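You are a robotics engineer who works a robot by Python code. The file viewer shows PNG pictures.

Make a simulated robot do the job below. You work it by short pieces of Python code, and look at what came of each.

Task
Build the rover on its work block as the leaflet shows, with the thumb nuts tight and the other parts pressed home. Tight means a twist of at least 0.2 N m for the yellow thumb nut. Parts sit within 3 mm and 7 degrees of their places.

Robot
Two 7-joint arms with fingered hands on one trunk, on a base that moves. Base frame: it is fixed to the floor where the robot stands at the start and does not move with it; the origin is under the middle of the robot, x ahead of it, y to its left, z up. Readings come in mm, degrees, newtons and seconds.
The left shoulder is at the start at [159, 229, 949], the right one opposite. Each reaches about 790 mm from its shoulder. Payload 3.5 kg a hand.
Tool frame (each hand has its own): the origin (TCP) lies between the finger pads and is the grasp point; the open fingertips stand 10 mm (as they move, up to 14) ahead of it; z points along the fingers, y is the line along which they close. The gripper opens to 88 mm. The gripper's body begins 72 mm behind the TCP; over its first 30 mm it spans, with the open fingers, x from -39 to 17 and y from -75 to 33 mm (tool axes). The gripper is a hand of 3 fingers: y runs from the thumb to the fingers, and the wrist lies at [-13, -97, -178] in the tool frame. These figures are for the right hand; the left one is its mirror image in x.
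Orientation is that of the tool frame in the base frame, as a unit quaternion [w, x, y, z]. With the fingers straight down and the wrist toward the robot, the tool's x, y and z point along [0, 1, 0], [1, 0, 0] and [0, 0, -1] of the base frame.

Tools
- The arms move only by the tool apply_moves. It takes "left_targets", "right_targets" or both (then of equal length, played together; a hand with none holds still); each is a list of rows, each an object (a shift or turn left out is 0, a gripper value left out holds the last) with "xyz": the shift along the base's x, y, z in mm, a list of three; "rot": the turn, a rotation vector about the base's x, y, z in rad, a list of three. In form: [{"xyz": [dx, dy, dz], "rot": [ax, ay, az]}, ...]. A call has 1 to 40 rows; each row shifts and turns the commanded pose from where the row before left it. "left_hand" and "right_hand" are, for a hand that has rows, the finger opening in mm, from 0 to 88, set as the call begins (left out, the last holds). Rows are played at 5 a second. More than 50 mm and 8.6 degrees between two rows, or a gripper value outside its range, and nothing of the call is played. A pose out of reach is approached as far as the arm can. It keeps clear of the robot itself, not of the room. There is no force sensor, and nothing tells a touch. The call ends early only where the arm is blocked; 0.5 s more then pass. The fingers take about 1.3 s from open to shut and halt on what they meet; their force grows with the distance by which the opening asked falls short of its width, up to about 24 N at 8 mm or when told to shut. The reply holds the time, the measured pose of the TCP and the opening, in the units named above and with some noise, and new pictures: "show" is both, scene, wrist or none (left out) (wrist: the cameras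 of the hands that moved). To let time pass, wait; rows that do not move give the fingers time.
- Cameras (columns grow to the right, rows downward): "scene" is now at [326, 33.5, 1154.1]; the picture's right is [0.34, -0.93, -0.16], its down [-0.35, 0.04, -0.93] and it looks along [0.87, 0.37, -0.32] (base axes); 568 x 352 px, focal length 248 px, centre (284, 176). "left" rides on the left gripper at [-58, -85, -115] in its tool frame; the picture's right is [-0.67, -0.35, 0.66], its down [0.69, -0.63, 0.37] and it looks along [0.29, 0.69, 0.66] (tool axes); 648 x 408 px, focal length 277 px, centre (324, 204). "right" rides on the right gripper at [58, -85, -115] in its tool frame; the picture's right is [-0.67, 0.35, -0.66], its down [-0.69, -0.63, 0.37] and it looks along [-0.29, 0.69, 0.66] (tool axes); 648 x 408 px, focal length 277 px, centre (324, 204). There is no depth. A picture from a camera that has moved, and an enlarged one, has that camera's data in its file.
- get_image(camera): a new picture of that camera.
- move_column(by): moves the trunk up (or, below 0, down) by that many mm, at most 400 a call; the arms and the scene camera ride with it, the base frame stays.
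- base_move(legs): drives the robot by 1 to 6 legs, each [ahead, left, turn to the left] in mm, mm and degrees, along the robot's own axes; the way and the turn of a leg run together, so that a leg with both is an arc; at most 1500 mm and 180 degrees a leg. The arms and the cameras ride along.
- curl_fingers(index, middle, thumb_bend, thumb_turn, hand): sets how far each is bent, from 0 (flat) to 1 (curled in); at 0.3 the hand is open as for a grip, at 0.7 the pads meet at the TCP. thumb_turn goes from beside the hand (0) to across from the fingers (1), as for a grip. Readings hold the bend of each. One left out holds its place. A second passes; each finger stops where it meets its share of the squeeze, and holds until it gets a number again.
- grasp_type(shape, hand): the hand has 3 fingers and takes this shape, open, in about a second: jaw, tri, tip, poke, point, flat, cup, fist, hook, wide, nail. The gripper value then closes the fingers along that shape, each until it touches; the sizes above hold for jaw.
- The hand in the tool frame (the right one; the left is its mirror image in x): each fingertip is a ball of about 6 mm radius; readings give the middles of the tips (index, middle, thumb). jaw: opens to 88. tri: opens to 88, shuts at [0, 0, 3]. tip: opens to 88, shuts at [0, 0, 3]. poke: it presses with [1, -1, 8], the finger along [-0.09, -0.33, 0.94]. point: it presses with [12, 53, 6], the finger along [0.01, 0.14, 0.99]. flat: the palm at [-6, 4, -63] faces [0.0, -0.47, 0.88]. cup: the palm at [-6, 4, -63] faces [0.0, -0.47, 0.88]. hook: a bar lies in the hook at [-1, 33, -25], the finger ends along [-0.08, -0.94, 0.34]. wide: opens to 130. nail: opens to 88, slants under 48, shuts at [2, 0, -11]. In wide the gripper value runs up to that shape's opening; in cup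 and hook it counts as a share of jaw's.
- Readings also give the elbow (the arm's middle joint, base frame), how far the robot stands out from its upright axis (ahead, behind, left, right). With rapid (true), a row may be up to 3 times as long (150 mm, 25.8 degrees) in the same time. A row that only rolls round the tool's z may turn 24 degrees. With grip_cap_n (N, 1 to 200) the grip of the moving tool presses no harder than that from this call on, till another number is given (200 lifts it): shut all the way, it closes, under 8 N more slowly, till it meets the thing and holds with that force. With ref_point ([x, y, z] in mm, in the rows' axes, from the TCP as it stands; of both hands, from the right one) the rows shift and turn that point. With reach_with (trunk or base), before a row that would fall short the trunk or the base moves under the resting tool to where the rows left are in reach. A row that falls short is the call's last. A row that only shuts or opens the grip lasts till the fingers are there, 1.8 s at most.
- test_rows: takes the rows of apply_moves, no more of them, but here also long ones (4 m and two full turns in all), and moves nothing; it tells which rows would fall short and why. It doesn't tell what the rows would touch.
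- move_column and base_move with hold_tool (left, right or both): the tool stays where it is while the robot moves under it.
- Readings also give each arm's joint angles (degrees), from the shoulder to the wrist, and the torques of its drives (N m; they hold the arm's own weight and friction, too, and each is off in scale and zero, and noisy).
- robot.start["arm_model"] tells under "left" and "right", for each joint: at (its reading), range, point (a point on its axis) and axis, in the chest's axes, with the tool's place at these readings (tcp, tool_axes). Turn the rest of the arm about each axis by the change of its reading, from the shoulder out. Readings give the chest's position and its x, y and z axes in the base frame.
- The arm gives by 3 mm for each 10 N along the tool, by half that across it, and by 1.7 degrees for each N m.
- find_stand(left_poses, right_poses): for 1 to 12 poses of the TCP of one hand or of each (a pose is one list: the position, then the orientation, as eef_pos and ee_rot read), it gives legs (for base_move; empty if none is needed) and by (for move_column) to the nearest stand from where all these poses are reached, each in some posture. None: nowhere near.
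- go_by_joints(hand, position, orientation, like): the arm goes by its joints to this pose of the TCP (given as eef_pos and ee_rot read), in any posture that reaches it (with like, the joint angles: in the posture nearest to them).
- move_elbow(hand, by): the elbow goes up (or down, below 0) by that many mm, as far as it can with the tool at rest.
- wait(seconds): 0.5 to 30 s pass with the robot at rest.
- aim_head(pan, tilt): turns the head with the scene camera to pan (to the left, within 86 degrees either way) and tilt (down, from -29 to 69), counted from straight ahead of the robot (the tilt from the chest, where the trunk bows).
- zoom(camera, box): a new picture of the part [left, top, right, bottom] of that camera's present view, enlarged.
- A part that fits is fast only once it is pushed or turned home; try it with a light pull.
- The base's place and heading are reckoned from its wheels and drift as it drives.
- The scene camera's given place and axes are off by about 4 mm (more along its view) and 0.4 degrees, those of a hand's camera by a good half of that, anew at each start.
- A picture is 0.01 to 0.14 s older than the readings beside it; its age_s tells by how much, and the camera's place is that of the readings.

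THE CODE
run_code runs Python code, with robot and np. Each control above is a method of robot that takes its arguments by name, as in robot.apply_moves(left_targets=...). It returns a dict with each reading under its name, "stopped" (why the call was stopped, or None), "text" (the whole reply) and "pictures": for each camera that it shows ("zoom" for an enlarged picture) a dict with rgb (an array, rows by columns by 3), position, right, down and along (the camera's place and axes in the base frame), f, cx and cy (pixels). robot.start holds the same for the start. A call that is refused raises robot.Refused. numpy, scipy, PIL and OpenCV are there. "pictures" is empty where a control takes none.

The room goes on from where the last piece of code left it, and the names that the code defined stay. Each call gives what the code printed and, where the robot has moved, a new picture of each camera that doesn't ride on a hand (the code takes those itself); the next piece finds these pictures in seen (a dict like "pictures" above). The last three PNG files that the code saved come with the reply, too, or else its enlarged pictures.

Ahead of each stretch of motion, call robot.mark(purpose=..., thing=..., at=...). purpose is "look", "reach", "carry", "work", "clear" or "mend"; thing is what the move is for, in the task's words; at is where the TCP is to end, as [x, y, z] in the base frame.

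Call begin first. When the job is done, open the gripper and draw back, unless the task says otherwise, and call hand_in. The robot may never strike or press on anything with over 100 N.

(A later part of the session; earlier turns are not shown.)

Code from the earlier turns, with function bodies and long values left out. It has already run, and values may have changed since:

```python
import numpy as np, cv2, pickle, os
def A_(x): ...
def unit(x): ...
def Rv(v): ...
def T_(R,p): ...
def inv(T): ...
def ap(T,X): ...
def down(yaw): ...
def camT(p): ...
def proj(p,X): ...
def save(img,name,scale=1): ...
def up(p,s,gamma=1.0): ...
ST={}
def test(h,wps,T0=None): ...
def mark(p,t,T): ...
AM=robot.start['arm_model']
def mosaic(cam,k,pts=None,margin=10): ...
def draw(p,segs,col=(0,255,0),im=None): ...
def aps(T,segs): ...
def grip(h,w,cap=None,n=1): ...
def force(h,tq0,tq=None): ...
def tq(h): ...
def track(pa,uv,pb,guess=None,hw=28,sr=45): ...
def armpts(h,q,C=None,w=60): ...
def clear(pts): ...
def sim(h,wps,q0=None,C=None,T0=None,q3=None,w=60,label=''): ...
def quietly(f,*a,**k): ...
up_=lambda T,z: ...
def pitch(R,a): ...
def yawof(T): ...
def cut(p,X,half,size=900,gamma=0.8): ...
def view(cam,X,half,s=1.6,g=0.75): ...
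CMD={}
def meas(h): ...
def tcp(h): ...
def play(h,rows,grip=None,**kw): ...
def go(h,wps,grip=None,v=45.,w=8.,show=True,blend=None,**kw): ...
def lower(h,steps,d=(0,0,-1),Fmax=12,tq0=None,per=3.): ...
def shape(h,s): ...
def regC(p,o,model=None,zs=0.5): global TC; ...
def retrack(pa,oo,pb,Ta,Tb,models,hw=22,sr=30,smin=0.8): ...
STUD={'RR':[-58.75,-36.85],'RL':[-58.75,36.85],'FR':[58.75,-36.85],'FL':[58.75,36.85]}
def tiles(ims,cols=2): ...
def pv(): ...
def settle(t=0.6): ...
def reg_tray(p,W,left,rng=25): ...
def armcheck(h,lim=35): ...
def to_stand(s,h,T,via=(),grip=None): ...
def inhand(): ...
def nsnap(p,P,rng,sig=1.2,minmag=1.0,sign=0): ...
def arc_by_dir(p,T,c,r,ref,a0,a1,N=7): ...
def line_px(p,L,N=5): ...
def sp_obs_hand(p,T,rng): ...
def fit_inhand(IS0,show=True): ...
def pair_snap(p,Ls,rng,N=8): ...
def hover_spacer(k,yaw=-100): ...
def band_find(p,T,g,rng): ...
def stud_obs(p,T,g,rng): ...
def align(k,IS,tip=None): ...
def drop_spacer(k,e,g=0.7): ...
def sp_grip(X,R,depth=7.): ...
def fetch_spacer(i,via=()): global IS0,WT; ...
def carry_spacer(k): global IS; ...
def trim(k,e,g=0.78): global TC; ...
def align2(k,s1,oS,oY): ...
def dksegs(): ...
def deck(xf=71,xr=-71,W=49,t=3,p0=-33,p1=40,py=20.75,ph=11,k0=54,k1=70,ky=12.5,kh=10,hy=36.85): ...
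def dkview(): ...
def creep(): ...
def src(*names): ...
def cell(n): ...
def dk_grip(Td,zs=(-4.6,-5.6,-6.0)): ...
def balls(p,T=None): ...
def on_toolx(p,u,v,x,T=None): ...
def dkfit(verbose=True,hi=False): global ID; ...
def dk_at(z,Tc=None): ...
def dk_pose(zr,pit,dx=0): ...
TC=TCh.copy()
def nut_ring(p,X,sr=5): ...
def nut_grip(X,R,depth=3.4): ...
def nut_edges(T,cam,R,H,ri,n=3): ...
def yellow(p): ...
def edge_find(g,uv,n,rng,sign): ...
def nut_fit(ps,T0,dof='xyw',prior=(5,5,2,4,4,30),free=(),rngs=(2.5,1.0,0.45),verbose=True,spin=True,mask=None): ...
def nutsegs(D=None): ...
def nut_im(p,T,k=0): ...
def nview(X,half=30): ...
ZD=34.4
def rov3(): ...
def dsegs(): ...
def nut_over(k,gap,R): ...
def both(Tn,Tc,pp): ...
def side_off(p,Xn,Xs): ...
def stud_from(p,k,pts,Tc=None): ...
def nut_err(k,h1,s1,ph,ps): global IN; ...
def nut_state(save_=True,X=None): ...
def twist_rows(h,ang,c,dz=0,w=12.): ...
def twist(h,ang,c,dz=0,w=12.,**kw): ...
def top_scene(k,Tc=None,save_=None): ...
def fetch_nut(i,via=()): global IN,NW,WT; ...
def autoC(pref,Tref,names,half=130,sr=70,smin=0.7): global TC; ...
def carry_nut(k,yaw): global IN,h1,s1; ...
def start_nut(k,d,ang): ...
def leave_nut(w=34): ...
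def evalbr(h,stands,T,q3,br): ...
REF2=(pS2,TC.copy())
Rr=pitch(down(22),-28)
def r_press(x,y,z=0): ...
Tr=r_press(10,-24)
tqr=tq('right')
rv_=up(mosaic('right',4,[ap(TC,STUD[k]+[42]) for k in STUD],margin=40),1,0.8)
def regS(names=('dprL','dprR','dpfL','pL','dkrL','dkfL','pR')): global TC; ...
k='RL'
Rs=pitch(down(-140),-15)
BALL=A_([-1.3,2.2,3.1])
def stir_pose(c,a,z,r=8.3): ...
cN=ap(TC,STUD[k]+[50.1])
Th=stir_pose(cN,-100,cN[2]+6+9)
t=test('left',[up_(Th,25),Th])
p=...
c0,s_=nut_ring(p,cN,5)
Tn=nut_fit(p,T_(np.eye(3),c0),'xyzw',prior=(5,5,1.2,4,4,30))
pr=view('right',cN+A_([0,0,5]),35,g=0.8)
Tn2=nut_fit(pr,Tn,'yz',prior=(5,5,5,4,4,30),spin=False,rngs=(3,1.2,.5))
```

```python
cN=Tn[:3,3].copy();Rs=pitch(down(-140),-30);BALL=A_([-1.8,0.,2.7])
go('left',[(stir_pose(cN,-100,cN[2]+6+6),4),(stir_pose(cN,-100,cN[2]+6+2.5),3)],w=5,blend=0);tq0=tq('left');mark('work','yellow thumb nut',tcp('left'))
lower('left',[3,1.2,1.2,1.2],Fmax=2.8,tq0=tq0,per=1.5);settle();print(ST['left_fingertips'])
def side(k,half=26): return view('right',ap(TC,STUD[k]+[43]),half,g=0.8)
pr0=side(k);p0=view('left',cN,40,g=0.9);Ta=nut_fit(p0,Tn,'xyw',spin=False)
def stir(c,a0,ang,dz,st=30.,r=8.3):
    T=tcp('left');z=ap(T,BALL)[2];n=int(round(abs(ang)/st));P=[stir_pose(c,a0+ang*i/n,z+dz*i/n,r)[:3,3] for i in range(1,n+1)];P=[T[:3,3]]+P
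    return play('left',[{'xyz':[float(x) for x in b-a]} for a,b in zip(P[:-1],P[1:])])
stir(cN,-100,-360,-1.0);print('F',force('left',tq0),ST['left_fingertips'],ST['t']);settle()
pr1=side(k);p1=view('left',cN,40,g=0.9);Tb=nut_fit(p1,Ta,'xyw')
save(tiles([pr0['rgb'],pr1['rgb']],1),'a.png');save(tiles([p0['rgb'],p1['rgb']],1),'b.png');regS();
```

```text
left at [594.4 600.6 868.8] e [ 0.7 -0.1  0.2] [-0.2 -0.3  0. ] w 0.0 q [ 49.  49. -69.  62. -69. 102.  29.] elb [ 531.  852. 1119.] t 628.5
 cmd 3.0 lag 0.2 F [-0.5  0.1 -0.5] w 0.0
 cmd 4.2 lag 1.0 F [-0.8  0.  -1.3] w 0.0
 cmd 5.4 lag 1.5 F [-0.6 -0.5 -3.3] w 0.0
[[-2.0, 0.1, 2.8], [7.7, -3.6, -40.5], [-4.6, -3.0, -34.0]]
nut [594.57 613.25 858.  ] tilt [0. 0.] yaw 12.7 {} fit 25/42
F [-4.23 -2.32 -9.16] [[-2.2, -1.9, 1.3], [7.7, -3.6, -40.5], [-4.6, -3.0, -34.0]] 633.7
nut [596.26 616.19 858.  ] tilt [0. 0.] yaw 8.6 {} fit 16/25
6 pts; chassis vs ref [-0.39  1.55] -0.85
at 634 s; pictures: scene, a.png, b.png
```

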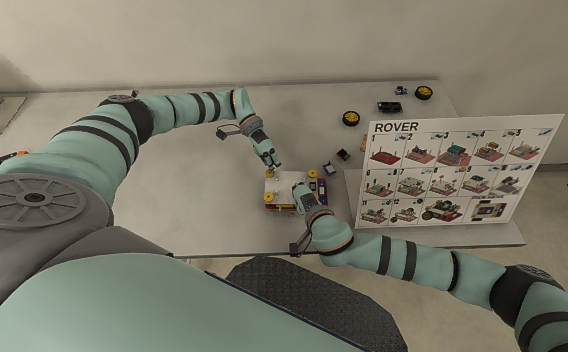

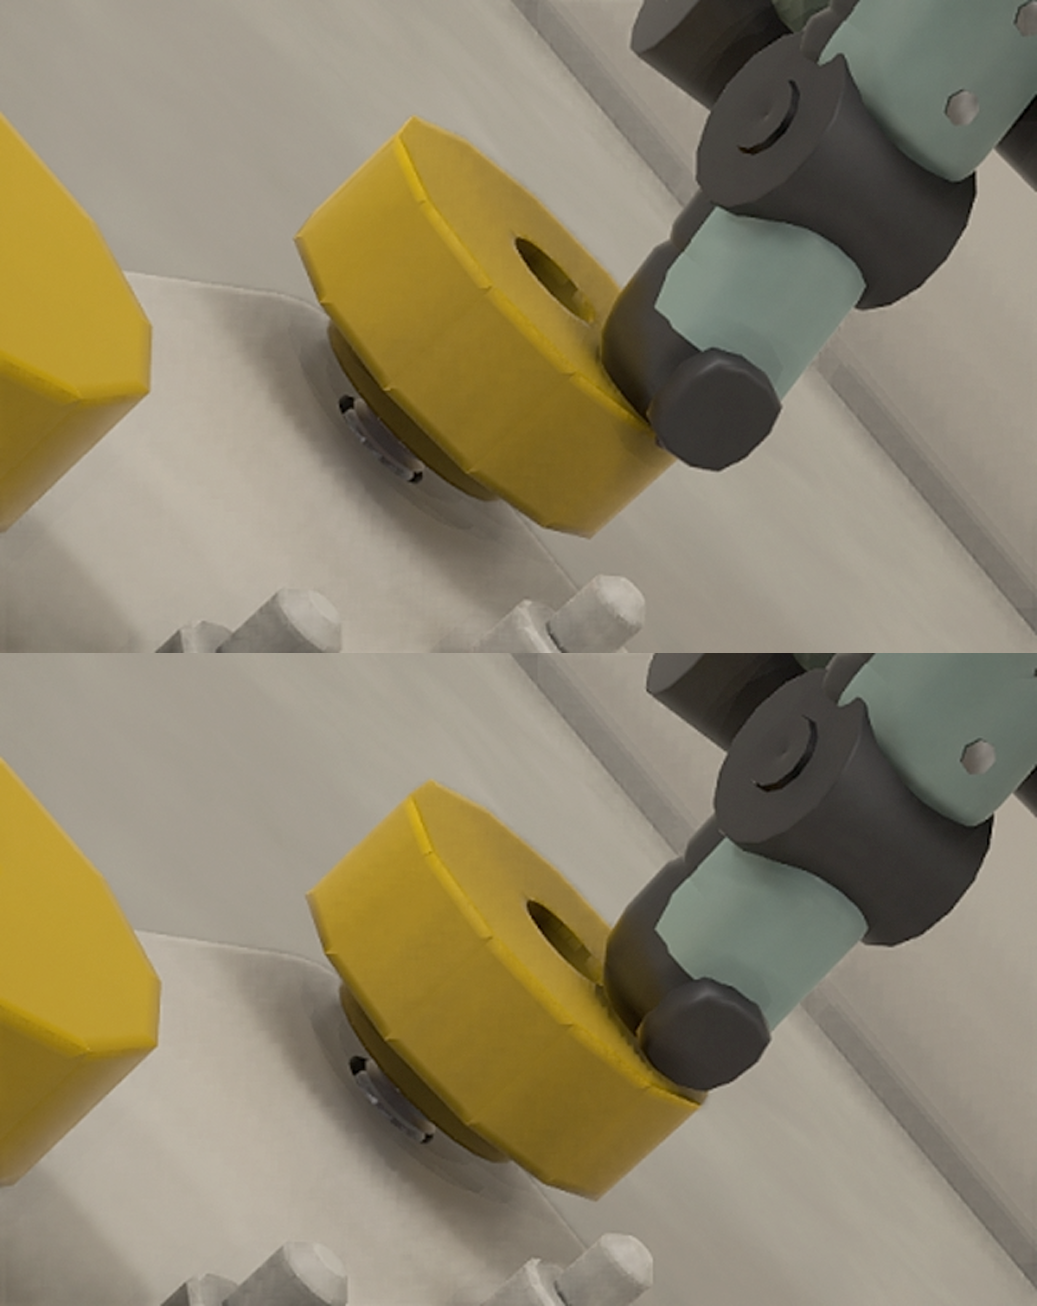

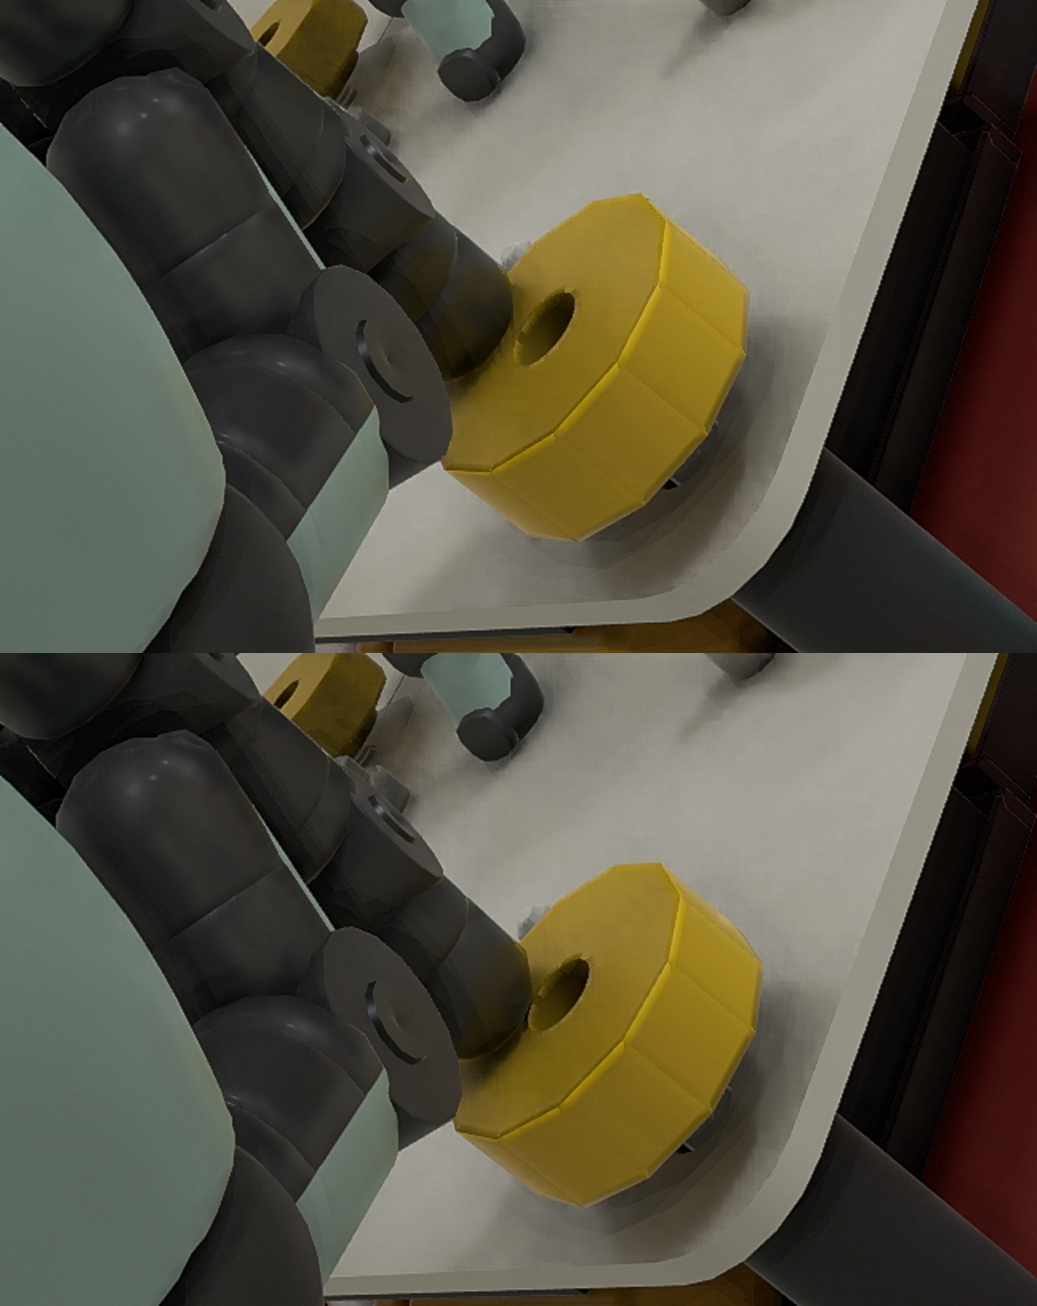

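```python
T0_=tcp('left');Tt=T_(down(-140),ap(TC,STUD['RL']+[75]))
q=quietly(sim,'left',[up_(T0_,12),Tt],w=5)
for k_ in ('RL','RR','FL','FR'):
    print(k_);P=ap(TC,STUD[k_]+[59]);q1=quietly(sim,'left',[T_(down(-140),P)],q0=q,w=5)
    for ys in ((-100,-70,-40,-10),(-180,-210,-235,-260)):
        qq=q1
        for yw in ys:
            qq=quietly(sim,'left',[T_(down(yw),P)],q0=qq,w=5);rg=A_(AM['left']['range']);mg=np.minimum(qq-rg[:,0],rg[:,1]-qq)
            L=armpts('left',qq,w=5)[0];R_=armpts('right',A_(ST['right_joint angles']),w=0)[0];dd=min(np.linalg.norm(a-b)-ra-rb for a,ra in L for b,rb in R_)
            print('  ',yw,qq.round(0),'m%.0f'%mg.min(),'leaf %.0f'%clear(L)[0],'to right %.0f'%dd)
```

```text
RL
   -100 [ 46.  68. -70. 104. -91.  44. 118.] m40 leaf 194 to right 71
   -70 [  42.   71.  -70.  115. -134.   35.  184.] m-12 leaf 200 to right 76
   -40 [  39.   68.  -70.  122. -173.   58.  229.] m-57 leaf 206 to right 74
   -10 [  40.   60.  -70.  124. -191.   92.  245.] m-73 leaf 168 to right 32
   -180 [  57.   47.  -70.   79. -111.  111.   23.] m53 leaf 178 to right 65
   -210 [  58.   41.  -70.   78. -135.  131.   -9.] m29 leaf 130 to right 69
   -235 [  58.   39.  -70.   83. -158.  145.  -36.] m6 leaf 94 to right 74
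   -260 [  56.   38.  -70.   91. -183.  158.  -65.] m-19 leaf 80 to right 60
RR
   -100 [  40.   71.  -70.  119. -109.   40.  138.] m25 leaf 189 to right 36
   -70 [  35.   72.  -70.  128. -156.   42.  200.] m-28 leaf 194 to right 35
   -40 [  31.   67.  -70.  134. -188.   71.  231.] m-59 leaf 196 to right 38
   -10 [  31.   56.  -70.  134. -208.  108.  240.] m-68 leaf 196 to right 38
   -180 [  52.   52.  -70.   98. -110.  103.   39.] m46 leaf 164 to right 38
   -210 [  53.   44.  -70.   96. -131.  126.    8.] m33 leaf 118 to right 37
   -235 [  53.   40.  -70.   99. -157.  146.  -22.] m7 leaf 95 to right 26
   -260 [  50.   37.  -70.  105. -203.  180.  -72.] m-39 leaf 100 to right 11
FL
   -100 [  53.   50.  -70.   95. -106.   49.  133.] m39 leaf 82 to right 56
   -70 [  49.   51.  -70.  106. -145.   49.  190.] m-18 leaf 89 to right 25
   -40 [  47.   47.  -70.  111. -176.   73.  224.] m-52 leaf 94 to right 13
   -10 [  48.   38.  -70.  110. -196.  104.  238.] m-66 leaf 65 to right 9
   -180 [  64.   27.  -70.   59. -113.  113.   23.] m50 leaf 74 to right 42
   -210 [  66.   19.  -70.   53. -138.  134.  -13.] m26 leaf 35 to right 43
   -235 [  66.   16.  -70.   56. -161.  147.  -41.] m3 leaf -7 to right 39
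   -260 [  64.   16.  -70.   65. -185.  158.  -69.] m-21 leaf -34 to right 40
FR
   -100 [  48.   51.  -70.  110. -124.   50.  152.] m20 leaf 72 to right -6
   -70 [  43.   50.  -70.  119. -162.   60.  199.] m-27 leaf 77 to right -13
   -40 [  40.   43.  -70.  122. -191.   88.  222.] m-50 leaf 79 to right -16
   -10 [  40.   33.  -70.  119. -213.  121.  230.] m-58 leaf 86 to right -18
   -180 [  59.   32.  -70.   80. -112.  106.   42.] m52 leaf 47 to right -12
   -210 [  61.   24.  -70.   75. -134.  130.    7.] m30 leaf 1 to right -14
   -235 [  61.   19.  -70.   75. -160.  150.  -27.] m4 leaf -4 to right -15
   -260 [  59.   17.  -70.   81. -207.  184.  -79.] m-43 leaf 15 to right -19
at 634 s; pictures: none, as the robot has not moved
```

```python
TRI=A_([1.3,0.9,3.0])
def tri_pose(c,yaw,z): 
    R=down(yaw);return T_(R,A_([c[0],c[1],c[2]+6+z])-R@TRI)
mark('work','yellow thumb nut',cN)
cN=ap(TC,STUD[k]+[49.5]);go('left',[(up_(T0_,10),6),tri_pose(cN,-90,16)],v=20,w=9,blend=0);shape('left','jaw');grip('left',0,12);settle()
p=view('left',cN,40,g=0.9);c0,s_=nut_ring(p,cN,5);Tn=nut_fit(p,T_(np.eye(3),c0),'xyzw',prior=(5,5,1.2,4,4,30));print(Tn[:3,3]-cN,meas('left')[:3,3]-tcp('left')[:3,3])
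save(draw(p,aps(Tn,nutsegs())+balls(p)),'a.png');pr=view('right',cN+A_([0,0,8]),40,g=0.8);save(draw(pr,aps(Tn,nutsegs())+balls(pr)),'b.png')
```

```text
left at [593.  612.3 884.2] e [-0.3  1.4 -0. ] [-0.2 -0.1 -0.2] w 0.0 q [ 48.  73. -74. 111. -99.  36. 140.] elb [ 508.  948. 1190.] t 636.0
jaw [[-4.5, 45.0, 3.9], [8.9, 47.7, 3.7], [0.6, -48.5, 2.0]]
width 4.8 tips [[-5.2, 27.5, 3.8], [8.4, 1.9, 4.2], [-0.3, -4.1, 3.5]] pos [592.5, 613.9, 884.2] None
nut [594.61 610.47 859.02] tilt [0. 0.] yaw 1.0 {} fit 34/45
[ 0.29 -0.89 -0.16] [-0.11  1.53 -0.19]
at 642 s; pictures: scene, a.png, b.png
```

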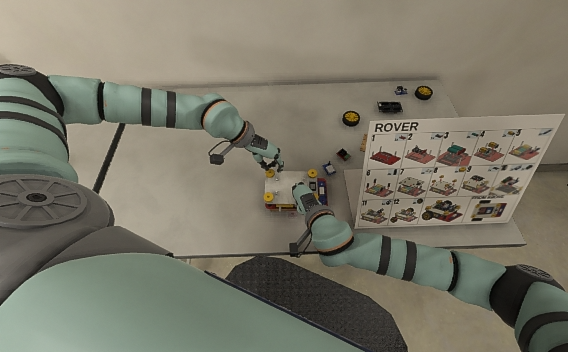

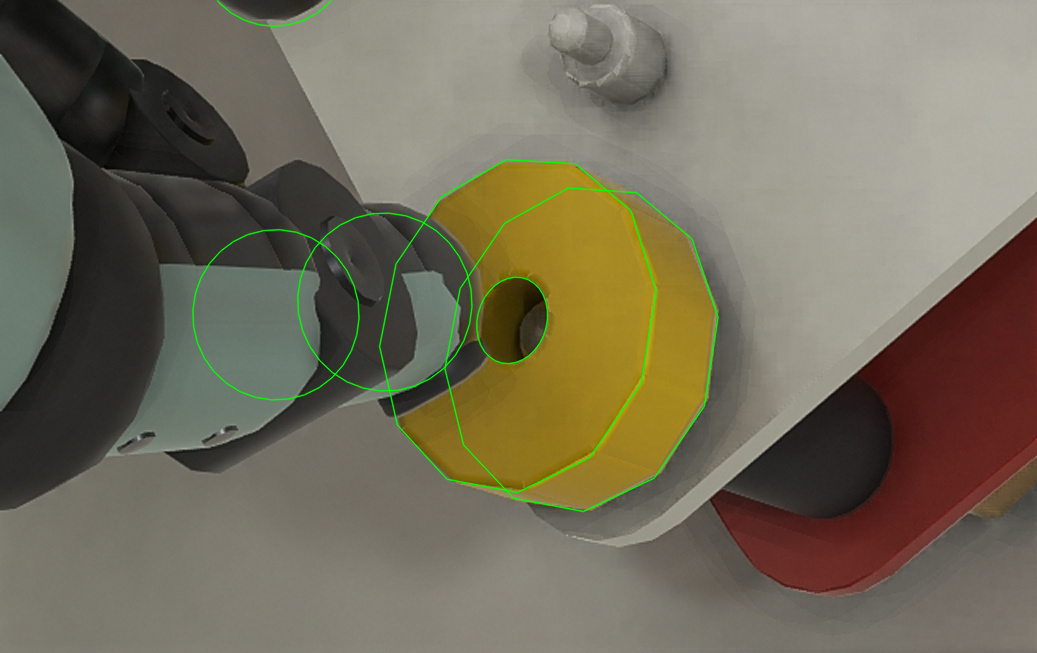

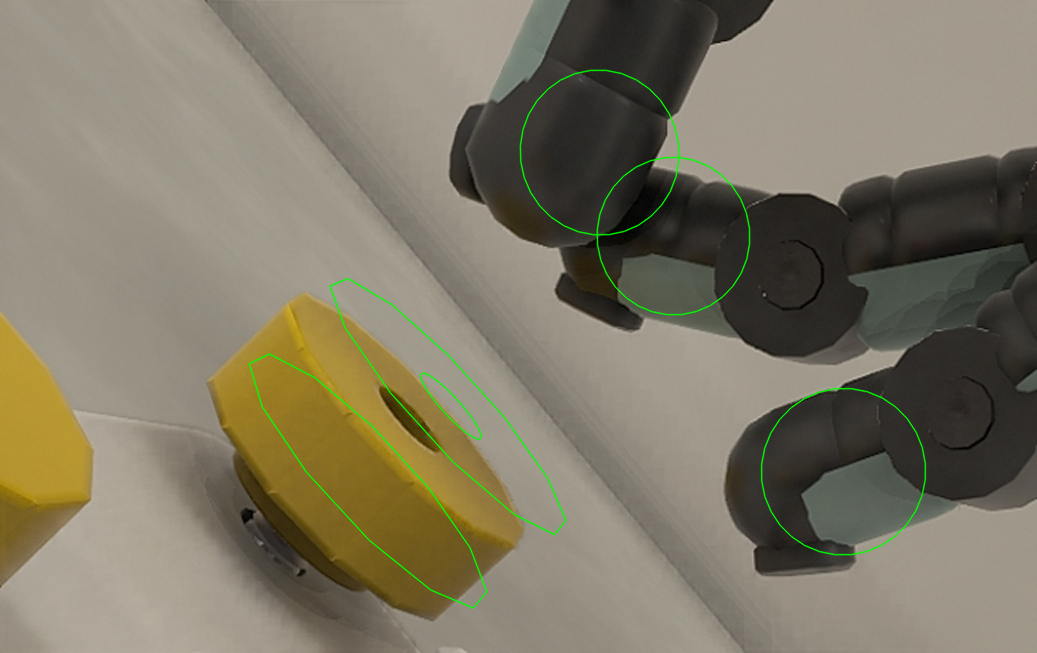

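```python
grip('left',20,200,n=3);tips=A_(ST['left_fingertips'])
def circum(P):
    A=2*(P[1:,:2]-P[0,:2]);b=(P[1:,:2]**2).sum(1)-(P[0,:2]**2).sum();c=np.linalg.solve(A,b);return A_([c[0],c[1],P[:,2].mean()]),np.linalg.norm(P[0,:2]-c)
CC,rr=circum(tips);print(CC,rr)
def cone_pose(c,yaw,z): 
    R=down(yaw);return T_(R,A_([c[0],c[1],c[2]+z])-R@CC)
cN=Tn[:3,3].copy()
go('left',[(cone_pose(cN,-90,8),5)],show=False);tq0=tq('left');settle();pr0=side(k)
lower('left',[4,1.5,1.5,1.5],Fmax=4.5,tq0=tq0,per=2);settle();print(ST['left_fingertips'],'ball above top',ap(tcp('left'),CC)[2]-cN[2])
p0=view('left',cN,40,g=0.9);Ta=nut_fit(p0,Tn,'xyw',spin=False);pr1=side(k)
save(tiles([nut_im(p0,Ta),pr1['rgb']],1),'a.png')
```

```text
width 16.9 tips [[-5.3, 16.3, 3.7], [9.3, 15.1, 2.9], [-0.8, -15.7, 3.3]] pos [592.5, 613.9, 884.2] None
[0.78 0.84 3.3 ] 16.613541053054966
 cmd 4.0 lag 0.0 F [-0.3  1.5 -0.3] w 19.6
 cmd 5.5 lag 1.5 F [-0.4  1.3 -2.4] w 18.2
 cmd 7.0 lag 1.8 F [-0.1  1.7 -4.2] w 18.6
 cmd 8.5 lag 0.3 F [-0.6  1.8 -1.9] w 21.4
[[-5.0, 16.5, 3.0], [8.6, 16.3, 2.4], [-0.4, -15.7, 1.7]] ball above top -0.5
nut [594.79 611.36 859.02] tilt [0. 0.] yaw 28.0 {} fit 24/38
at 649 s; pictures: scene, a.png
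```

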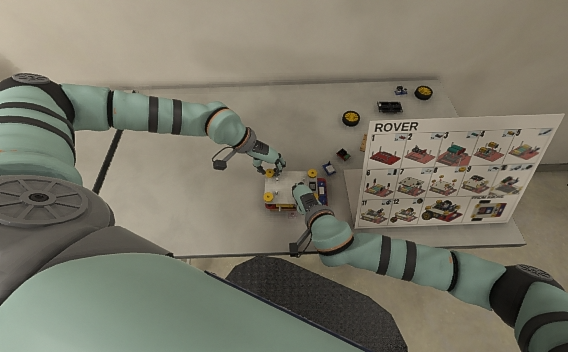

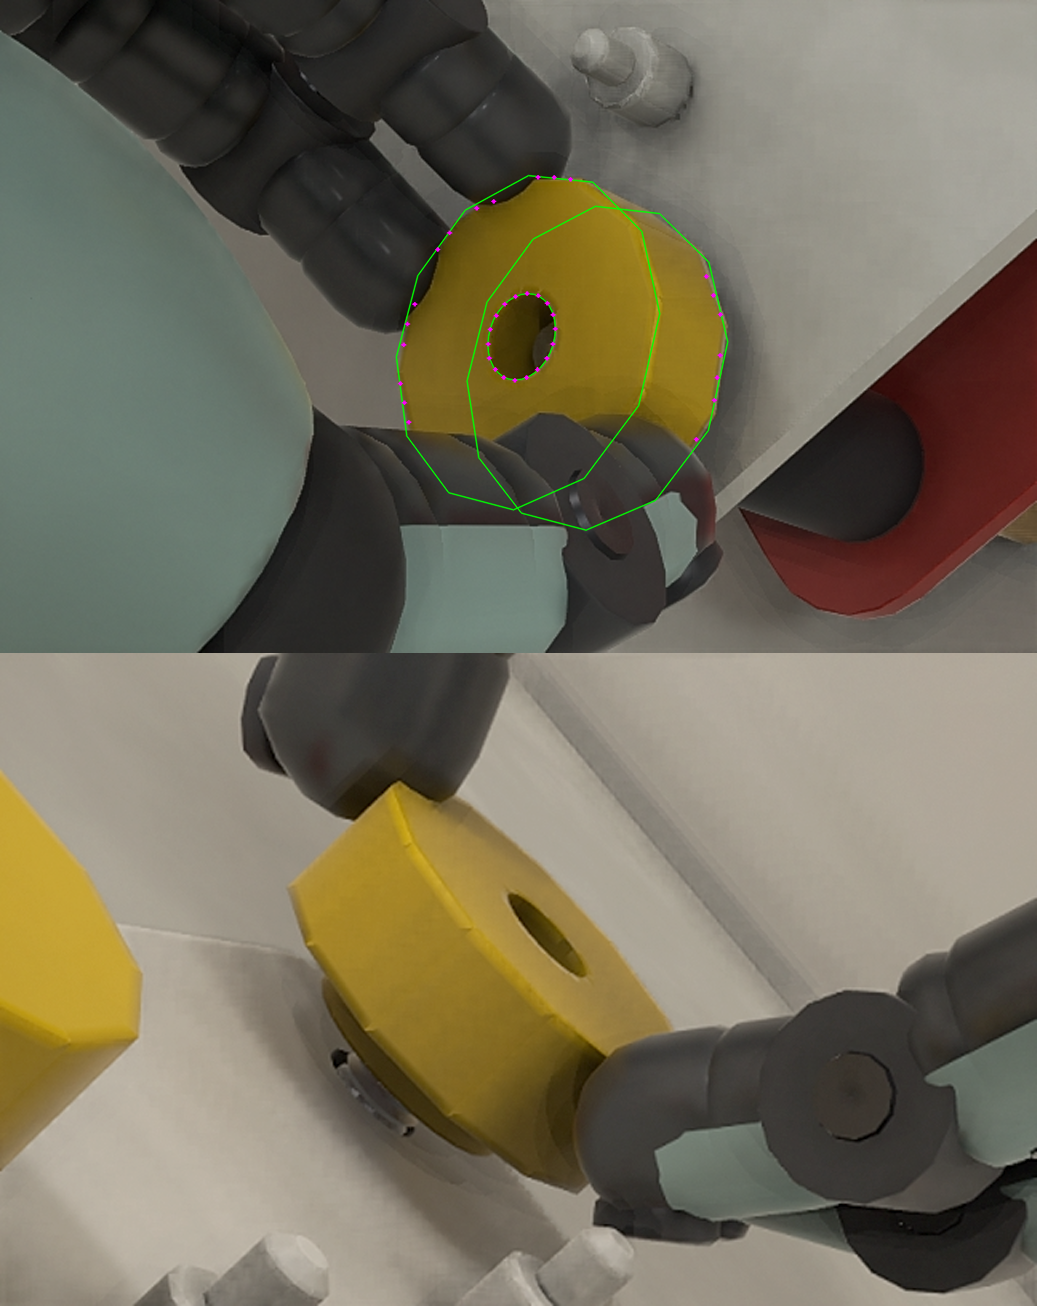

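```python
def sink(pa,pb,k,show=True):
    """how far the nut has sunk between two side views, from its hub's outline against the deck hole"""
    X=ap(TC,STUD[k]+[ZD]);u=proj(pa,X-A_([0,0,1.]))-proj(pa,X);sc=np.linalg.norm(u);u/=sc
    c=proj(pa,X);d0=track(pa,c+A_([-50,8])+u*25,pb,hw=40,sr=30)[0]-(c+A_([-50,8])+u*25)
    def top(p):
        m=yellow(p)>0.5;n,lab=cv2.connectedComponents(m.astype('uint8'));cc=proj(p,ap(TC,STUD[k]+[43])).astype(int);m=lab==lab[cc[1],cc[0]-30];y,x=np.nonzero(m);return A_([x.mean(),y.mean()]),m.sum()
    (a,na),(b,nb)=top(pa),top(pb);return ((b-a-d0)@u/sc).round(2),d0.round(1),na,nb
t0=ST['t'];twist('left',-135,Ta[:3,3],dz=-0.3,w=18);print('F',force('left',tq0),ST['t']-t0,ST['left_fingertips'],A_(ST['left_joint angles']).round(0),meas('left')[:3,3]-tcp('left')[:3,3]);settle()
p1=view('left',cN,40,g=0.9);Tb=nut_fit(p1,Ta,'xyw');pr2=side(k)
save(tiles([nut_im(p1,Tb),pr2['rgb']],1),'a.png');regS();
```

```text
F [-1.43  0.04  5.89] 2.2999999999999545 [[-5.0, 16.5, 3.0], [8.9, 15.4, 4.2], [-0.9, -17.6, 1.5]] [  79.   41. -105.   82. -103.  103.   -6.] [-0.73  0.23 -0.4 ]
nut [594.65 609.69 859.02] tilt [0. 0.] yaw 16.4 {} fit 29/38
5 pts; chassis vs ref [-0.59  1.65] -0.67
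at 651 s; pictures: scene, a.png
```

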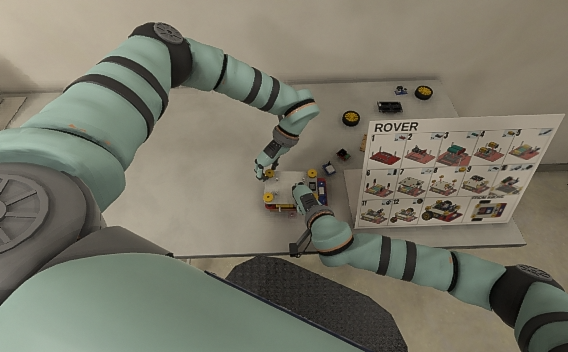

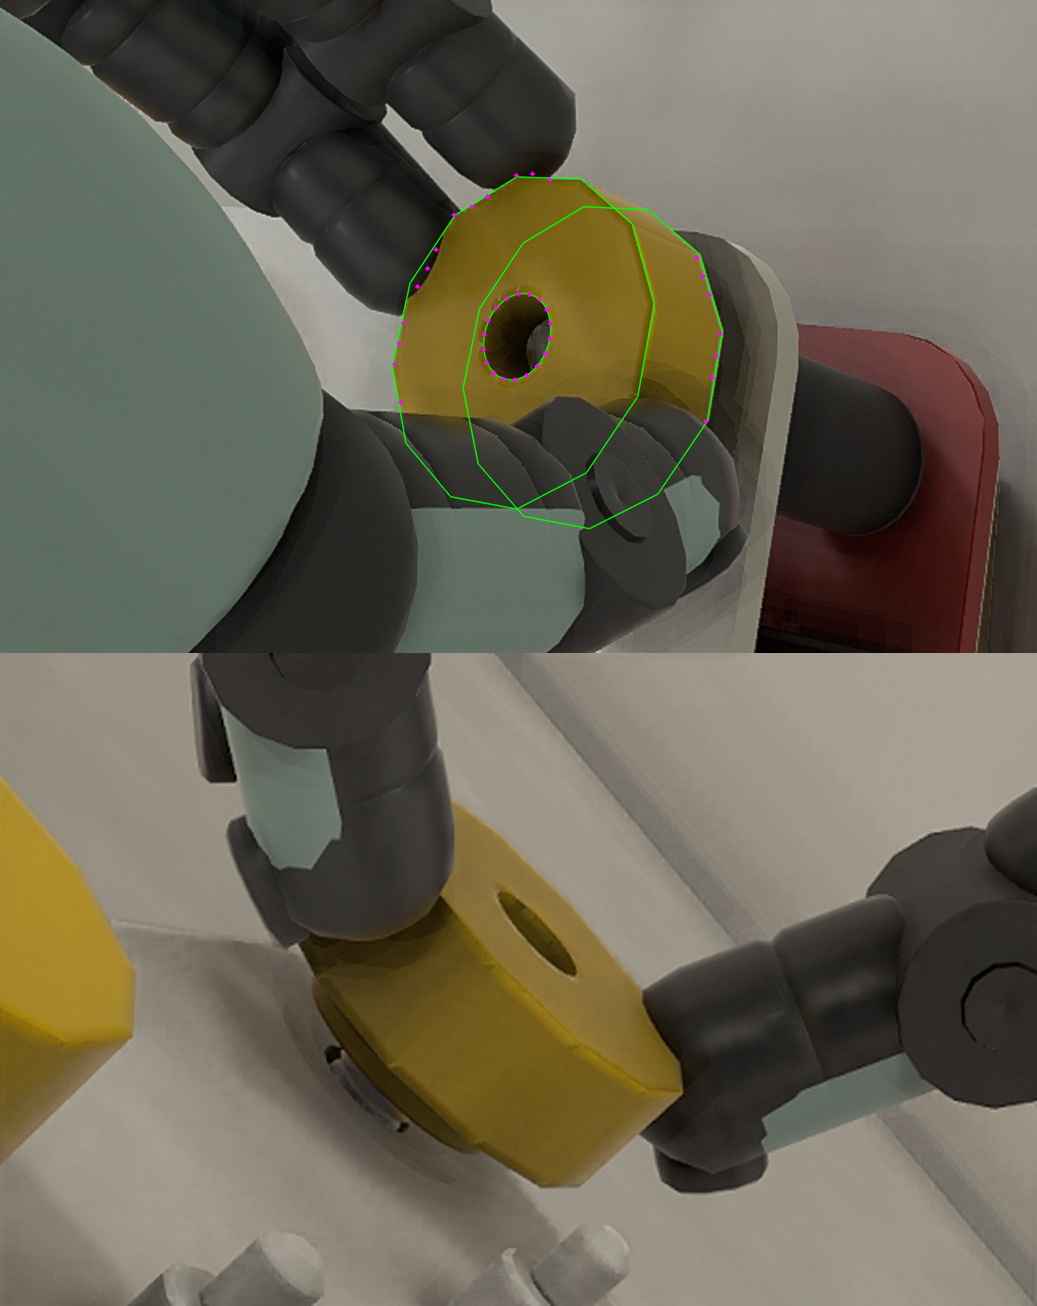

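```python
code22='''
def zrows(dz,n): return [{'xyz':[0,0,float(dz/n)]}]*n
def cycle_rows(h,c,ang,lift=9.5,dz=-0.1,first=True,last=True):
    """from the lifted start: push on, turn, lift, turn back"""
    T0=tcp(h);rows=[]
    def add(rs):
        for w_ in rs: CMD[h]=T_(Rv(w_.get('rot',[0,0,0]))@CMD[h][:3,:3],CMD[h][:3,3]+A_(w_.get('xyz',[0,0,0])))
        rows.extend(rs)
    if first: add(zrows(-lift,2));add(twist_rows(h,-ang,c,dz,20))
    if last: add(zrows(lift,2));add(twist_rows(h,ang,c,0,23.5))
    CMD[h]=T0;return rows
def strokes(c,ang,n,**kw):
    while n>0:
        m=min(n,2);rs=cycle_rows('left',c,ang,**kw);m=1 if len(rs)>20 else m;play('left',rs*m);n-=m
def side_h(k,p=None):
    """the nut's hole against the deck's rear pins in the right camera's view"""
    p=p or side(k);X=ap(TC,STUD[k]+[48]);R=A_([[0,0,1.],unit(np.cross(X-camT(p)[:3,3],[0,0,1])),[0,0,0]]);return p
'''
open('lib22.py','w').write(code22);exec(code22)
cS=(Ta[:3,3]+Tb[:3,3])/2;cT=Ta[:3,3].copy()
play('left',cycle_rows('left',cT,135,first=False));settle();prA=side(k);hA=view('left',cN,30,g=0.9);TA=nut_fit(hA,Ta,'xyw');print(ST['left_fingertips'])
t0=ST['t'];strokes(cT,135,4);print(ST['t']-t0,ST['left_fingertips'],A_(ST['left_joint angles']).round(0),force('right',tqr));settle()
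prB=side(k);hB=view('left',cN,30,g=0.9);TB=nut_fit(hB,Ta,'xyw');regS()
save(tiles([prA['rgb'],prB['rgb']],1),'a.png');save(tiles([hA['rgb'],hB['rgb']],1),'b.png')
```

```text
nut [594.18 610.98 859.02] tilt [0. 0.] yaw 14.6 {} fit 35/43
[[-4.3, 15.6, 4.7], [9.1, 16.4, 4.1], [0.6, -16.6, 3.1]]
16.100000000000023 [[-5.0, 15.6, 2.6], [9.4, 16.5, 3.3], [-0.2, -16.8, 2.0]] [ 51.  72. -80. 109. -98.  31. 141.] [ 0.88  0.22 -6.17]
nut [594.28 611.93 859.02] tilt [0. 0.] yaw 28.0 {} fit 36/44
5 pts; chassis vs ref [-0.79  1.57] -0.44
at 670 s; pictures: scene, a.png, b.png
```

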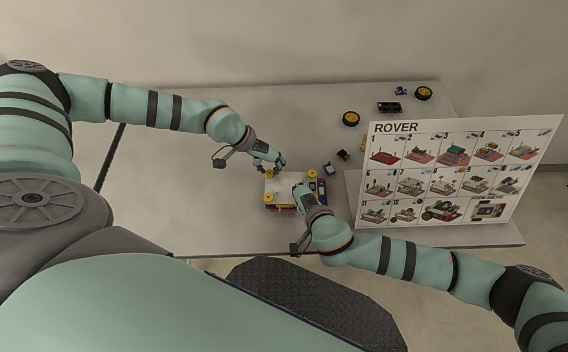

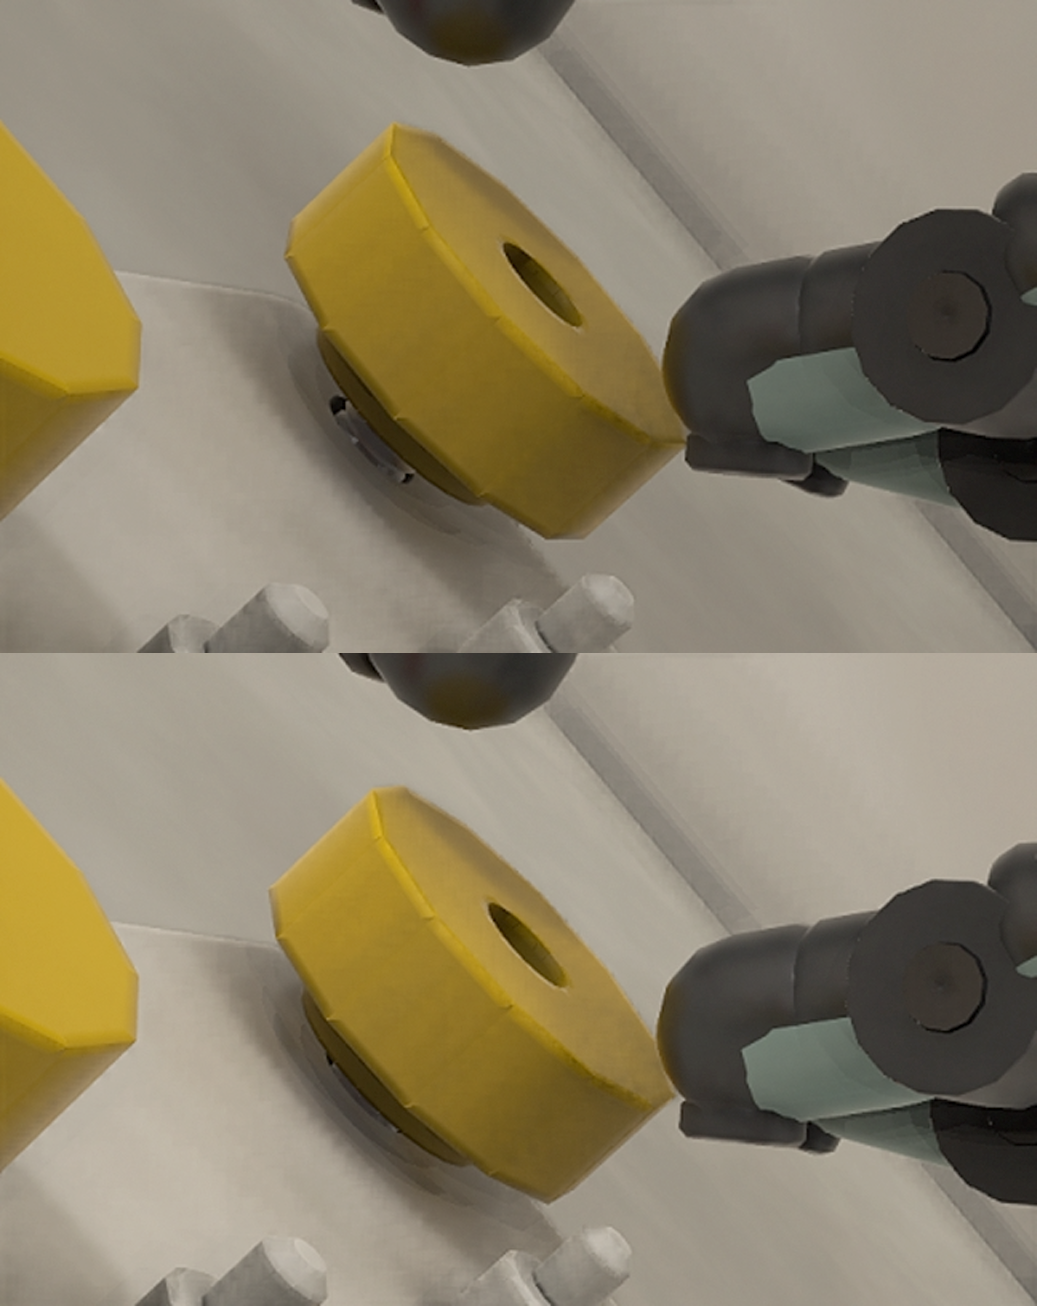

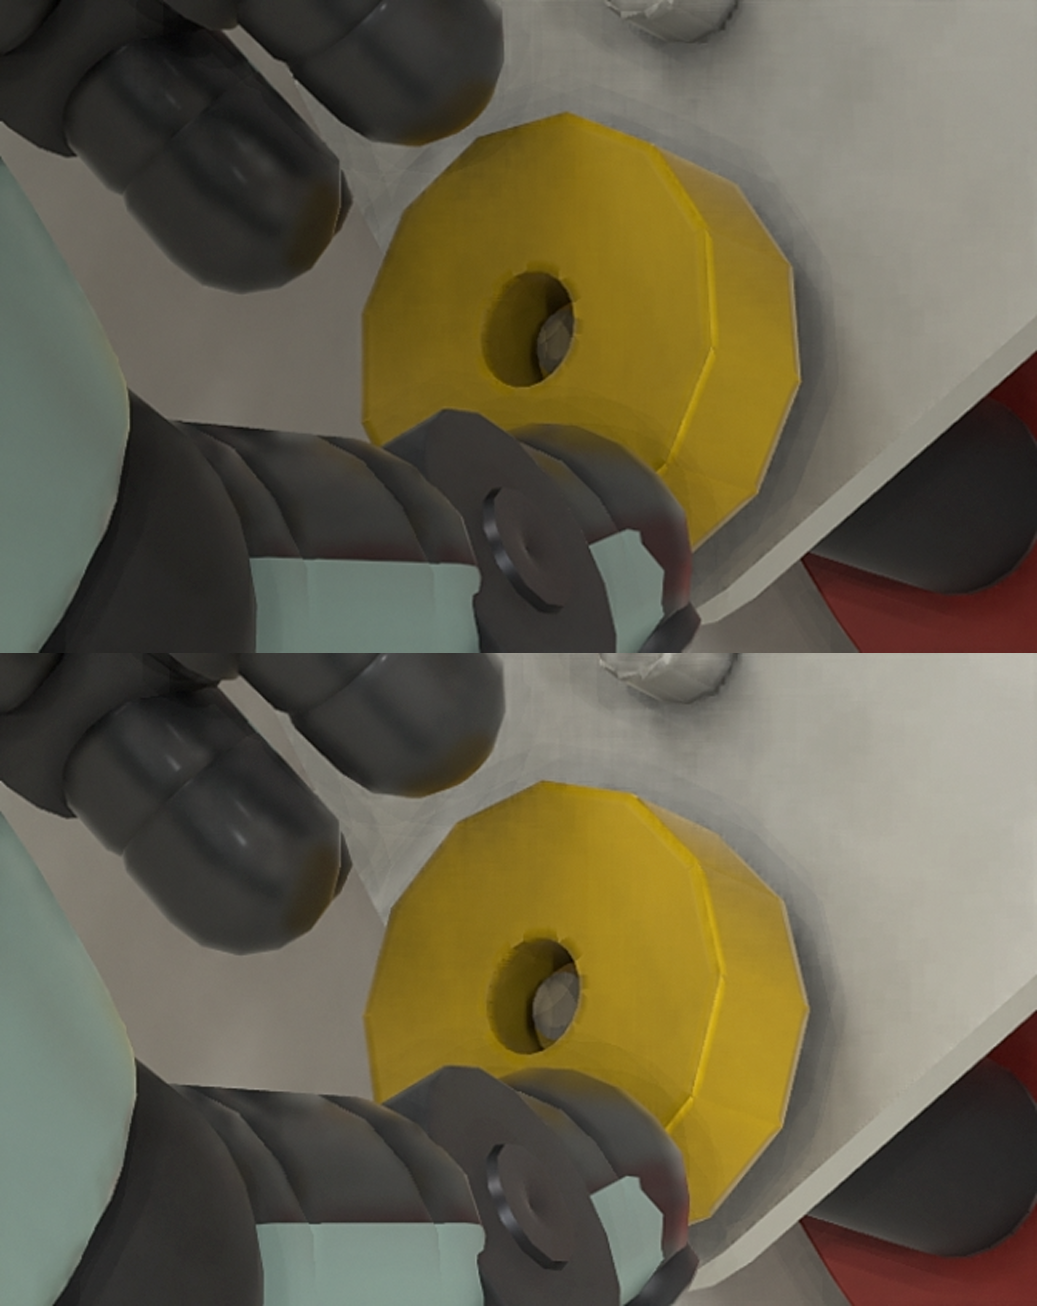

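```python
def hole_px(p,X,sr=3.):
    """pixel of the nut's hole centre in a low side view"""
    g=cv2.GaussianBlur(p['rgb'][...,0].astype('float32'),(0,0),1.2);c=proj(p,X);sc=p['f']/ap(inv(camT(p)),X)[2];t=np.linspace(0,2*np.pi,48,endpoint=False);u=np.c_[np.cos(t),np.sin(t),0*t]
    a=proj(p,X+3.9*u)-c;b=proj(p,X+2.8*u)-c;best=c
    for rng,st in ((sr*sc,2.),(3,0.25)):
        s=np.arange(-rng,rng+.01,st);D=best+np.stack(np.meshgrid(s,s),-1).reshape(-1,2)-0.5;f=lambda o:cv2.remap(g,*np.moveaxis((D[:,None]+o[None]).astype('float32'),2,0),cv2.INTER_LINEAR,borderMode=cv2.BORDER_REPLICATE)
        d=f(a)-f(b);v=(np.sign(d)*np.sqrt(np.abs(d))).mean(1);best=D[v.argmax()]+0.5
    return best,v.max()
X=ap(TC,STUD[k]+[ZD]);sc=np.linalg.norm(proj(prA,X+A_([0,0,14]))-proj(prA,X))/14;print('px/mm',sc,230.4/sc)
for p_ in (pr0,pr1,pr2,prA,prB):
    c,v=hole_px(p_,X+A_([0,0,12]),5);d=np.mean([track(prA,uv,p_,hw=30,sr=30)[0]-A_(uv) for uv in ((285,610),(595,605))],0);e=c-d-A_([372.5,440]);print(c.round(1),round(v,1),d.round(1),'height %.2f'%(np.linalg.norm(e)/sc))
```

```text
px/mm 15.818438032814313 14.565281320573517
[548.2 283.3] 8.6 [1.8 1.4] height 14.86
[545.4 280.3] 8.7 [-1.7  0.3] height 14.97
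[538.4 281.3] 8.1 [-3.8 -3. ] height 14.56
[541.3 283.2] 8.3 [0. 0.] height 14.57
[525.3 289.9] 8.6 [-1.9 -0.5] height 13.60
at 670 s; pictures: none, as the robot has not moved
```

```python
code22=code22.replace("if first: add(zrows(-lift,2));add(twist_rows(h,-ang,c,dz,20))","if first: add(zrows(-lift,2)+zrows(0,pause)[:pause] if pause else zrows(-lift,2));add(twist_rows(h,-ang,c,dz,20))").replace("if last: add(zrows(lift,2));add(twist_rows(h,ang,c,0,23.5))","if last: add(zrows(0,1)*pause+zrows(lift,2));add(twist_rows(h,ang,c,0,23.5))").replace("first=True,last=True)","first=True,last=True,pause=0)")
exec(code22)
def height(p_,ref=None):
    ref=ref or SREF;c,v=hole_px(p_,ref['X']+A_([0,0,12]),5);d=np.mean([track(ref['p'],uv,p_,hw=30,sr=30)[0]-A_(uv) for uv in ref['pts']],0);h_=np.linalg.norm(c-d-ref['c'])/ref['sc'];print('height %.2f (%.1f)'%(h_,v),d.round(1));return h_
SREF=dict(p=prA,X=X,pts=((285,610),(595,605)),c=A_([372.5,440]),sc=sc)
t0=ST['t'];strokes(cT,135,2,pause=1,dz=0);print(ST['t']-t0,ST['left_fingertips']);settle()
prC=side(k);height(prC);hC=view('left',cN,30,g=0.9);TCn_=nut_fit(hC,Ta,'xyw');regS();save(tiles([prC['rgb'],hC['rgb']],1),'a.png')
```

```text
9.5 [[-5.5, 15.7, 3.8], [9.4, 16.5, 3.3], [0.7, -16.0, 2.8]]
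height 13.13 (8.4) [0.2 1.4]
nut [594.   611.95 859.02] tilt [0. 0.] yaw 8.0 {} fit 33/44
4 pts; chassis vs ref [-0.76  1.89] -0.5
at 679 s; pictures: scene, a.png
```

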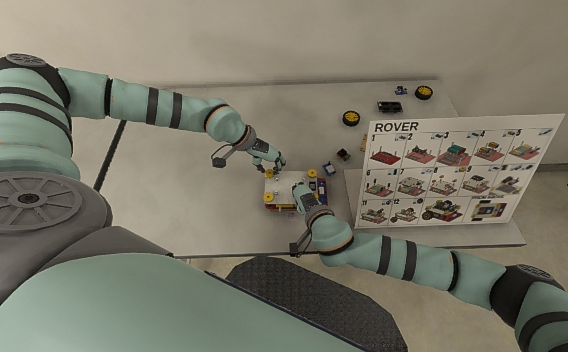

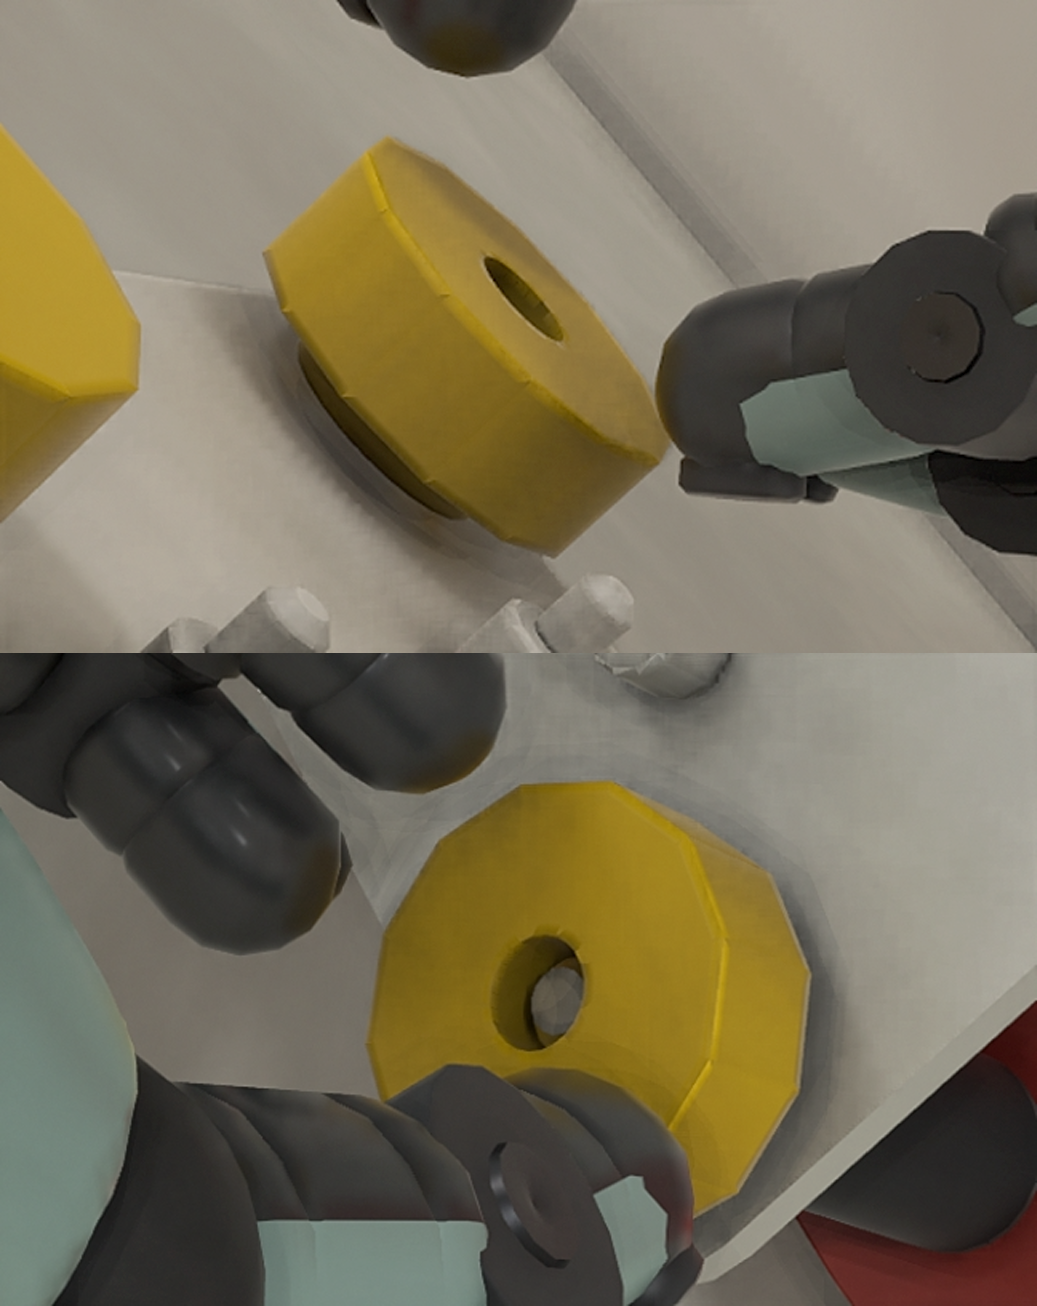

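```python
open('lib22.py','w').write(code22)
strokes(cT,135,2,dz=-0.15);settle(0.3);height(side(k));TD_=nut_fit(view('left',cN,30,g=0.9),Ta,'xyw')
strokes(cT,135,2,dz=-0.15);settle(0.3)
prC=side(k);height(prC);hC=view('left',cN,30,g=0.9);TCn_=nut_fit(hC,Ta,'xyw');regS();save(tiles([prC['rgb'],hC['rgb']],1),'a.png')
```

```text
height 12.75 (8.3) [-3.5  0.4]
nut [593.45 612.85 859.02] tilt [0. 0.] yaw 21.0 {} fit 29/40
height 12.43 (8.8) [-3.5  0.5]
nut [592.51 613.83 859.02] tilt [0. 0.] yaw 23.6 {} fit 26/35
5 pts; chassis vs ref [-0.84  1.54] -0.27
at 695 s; pictures: scene, a.png
```

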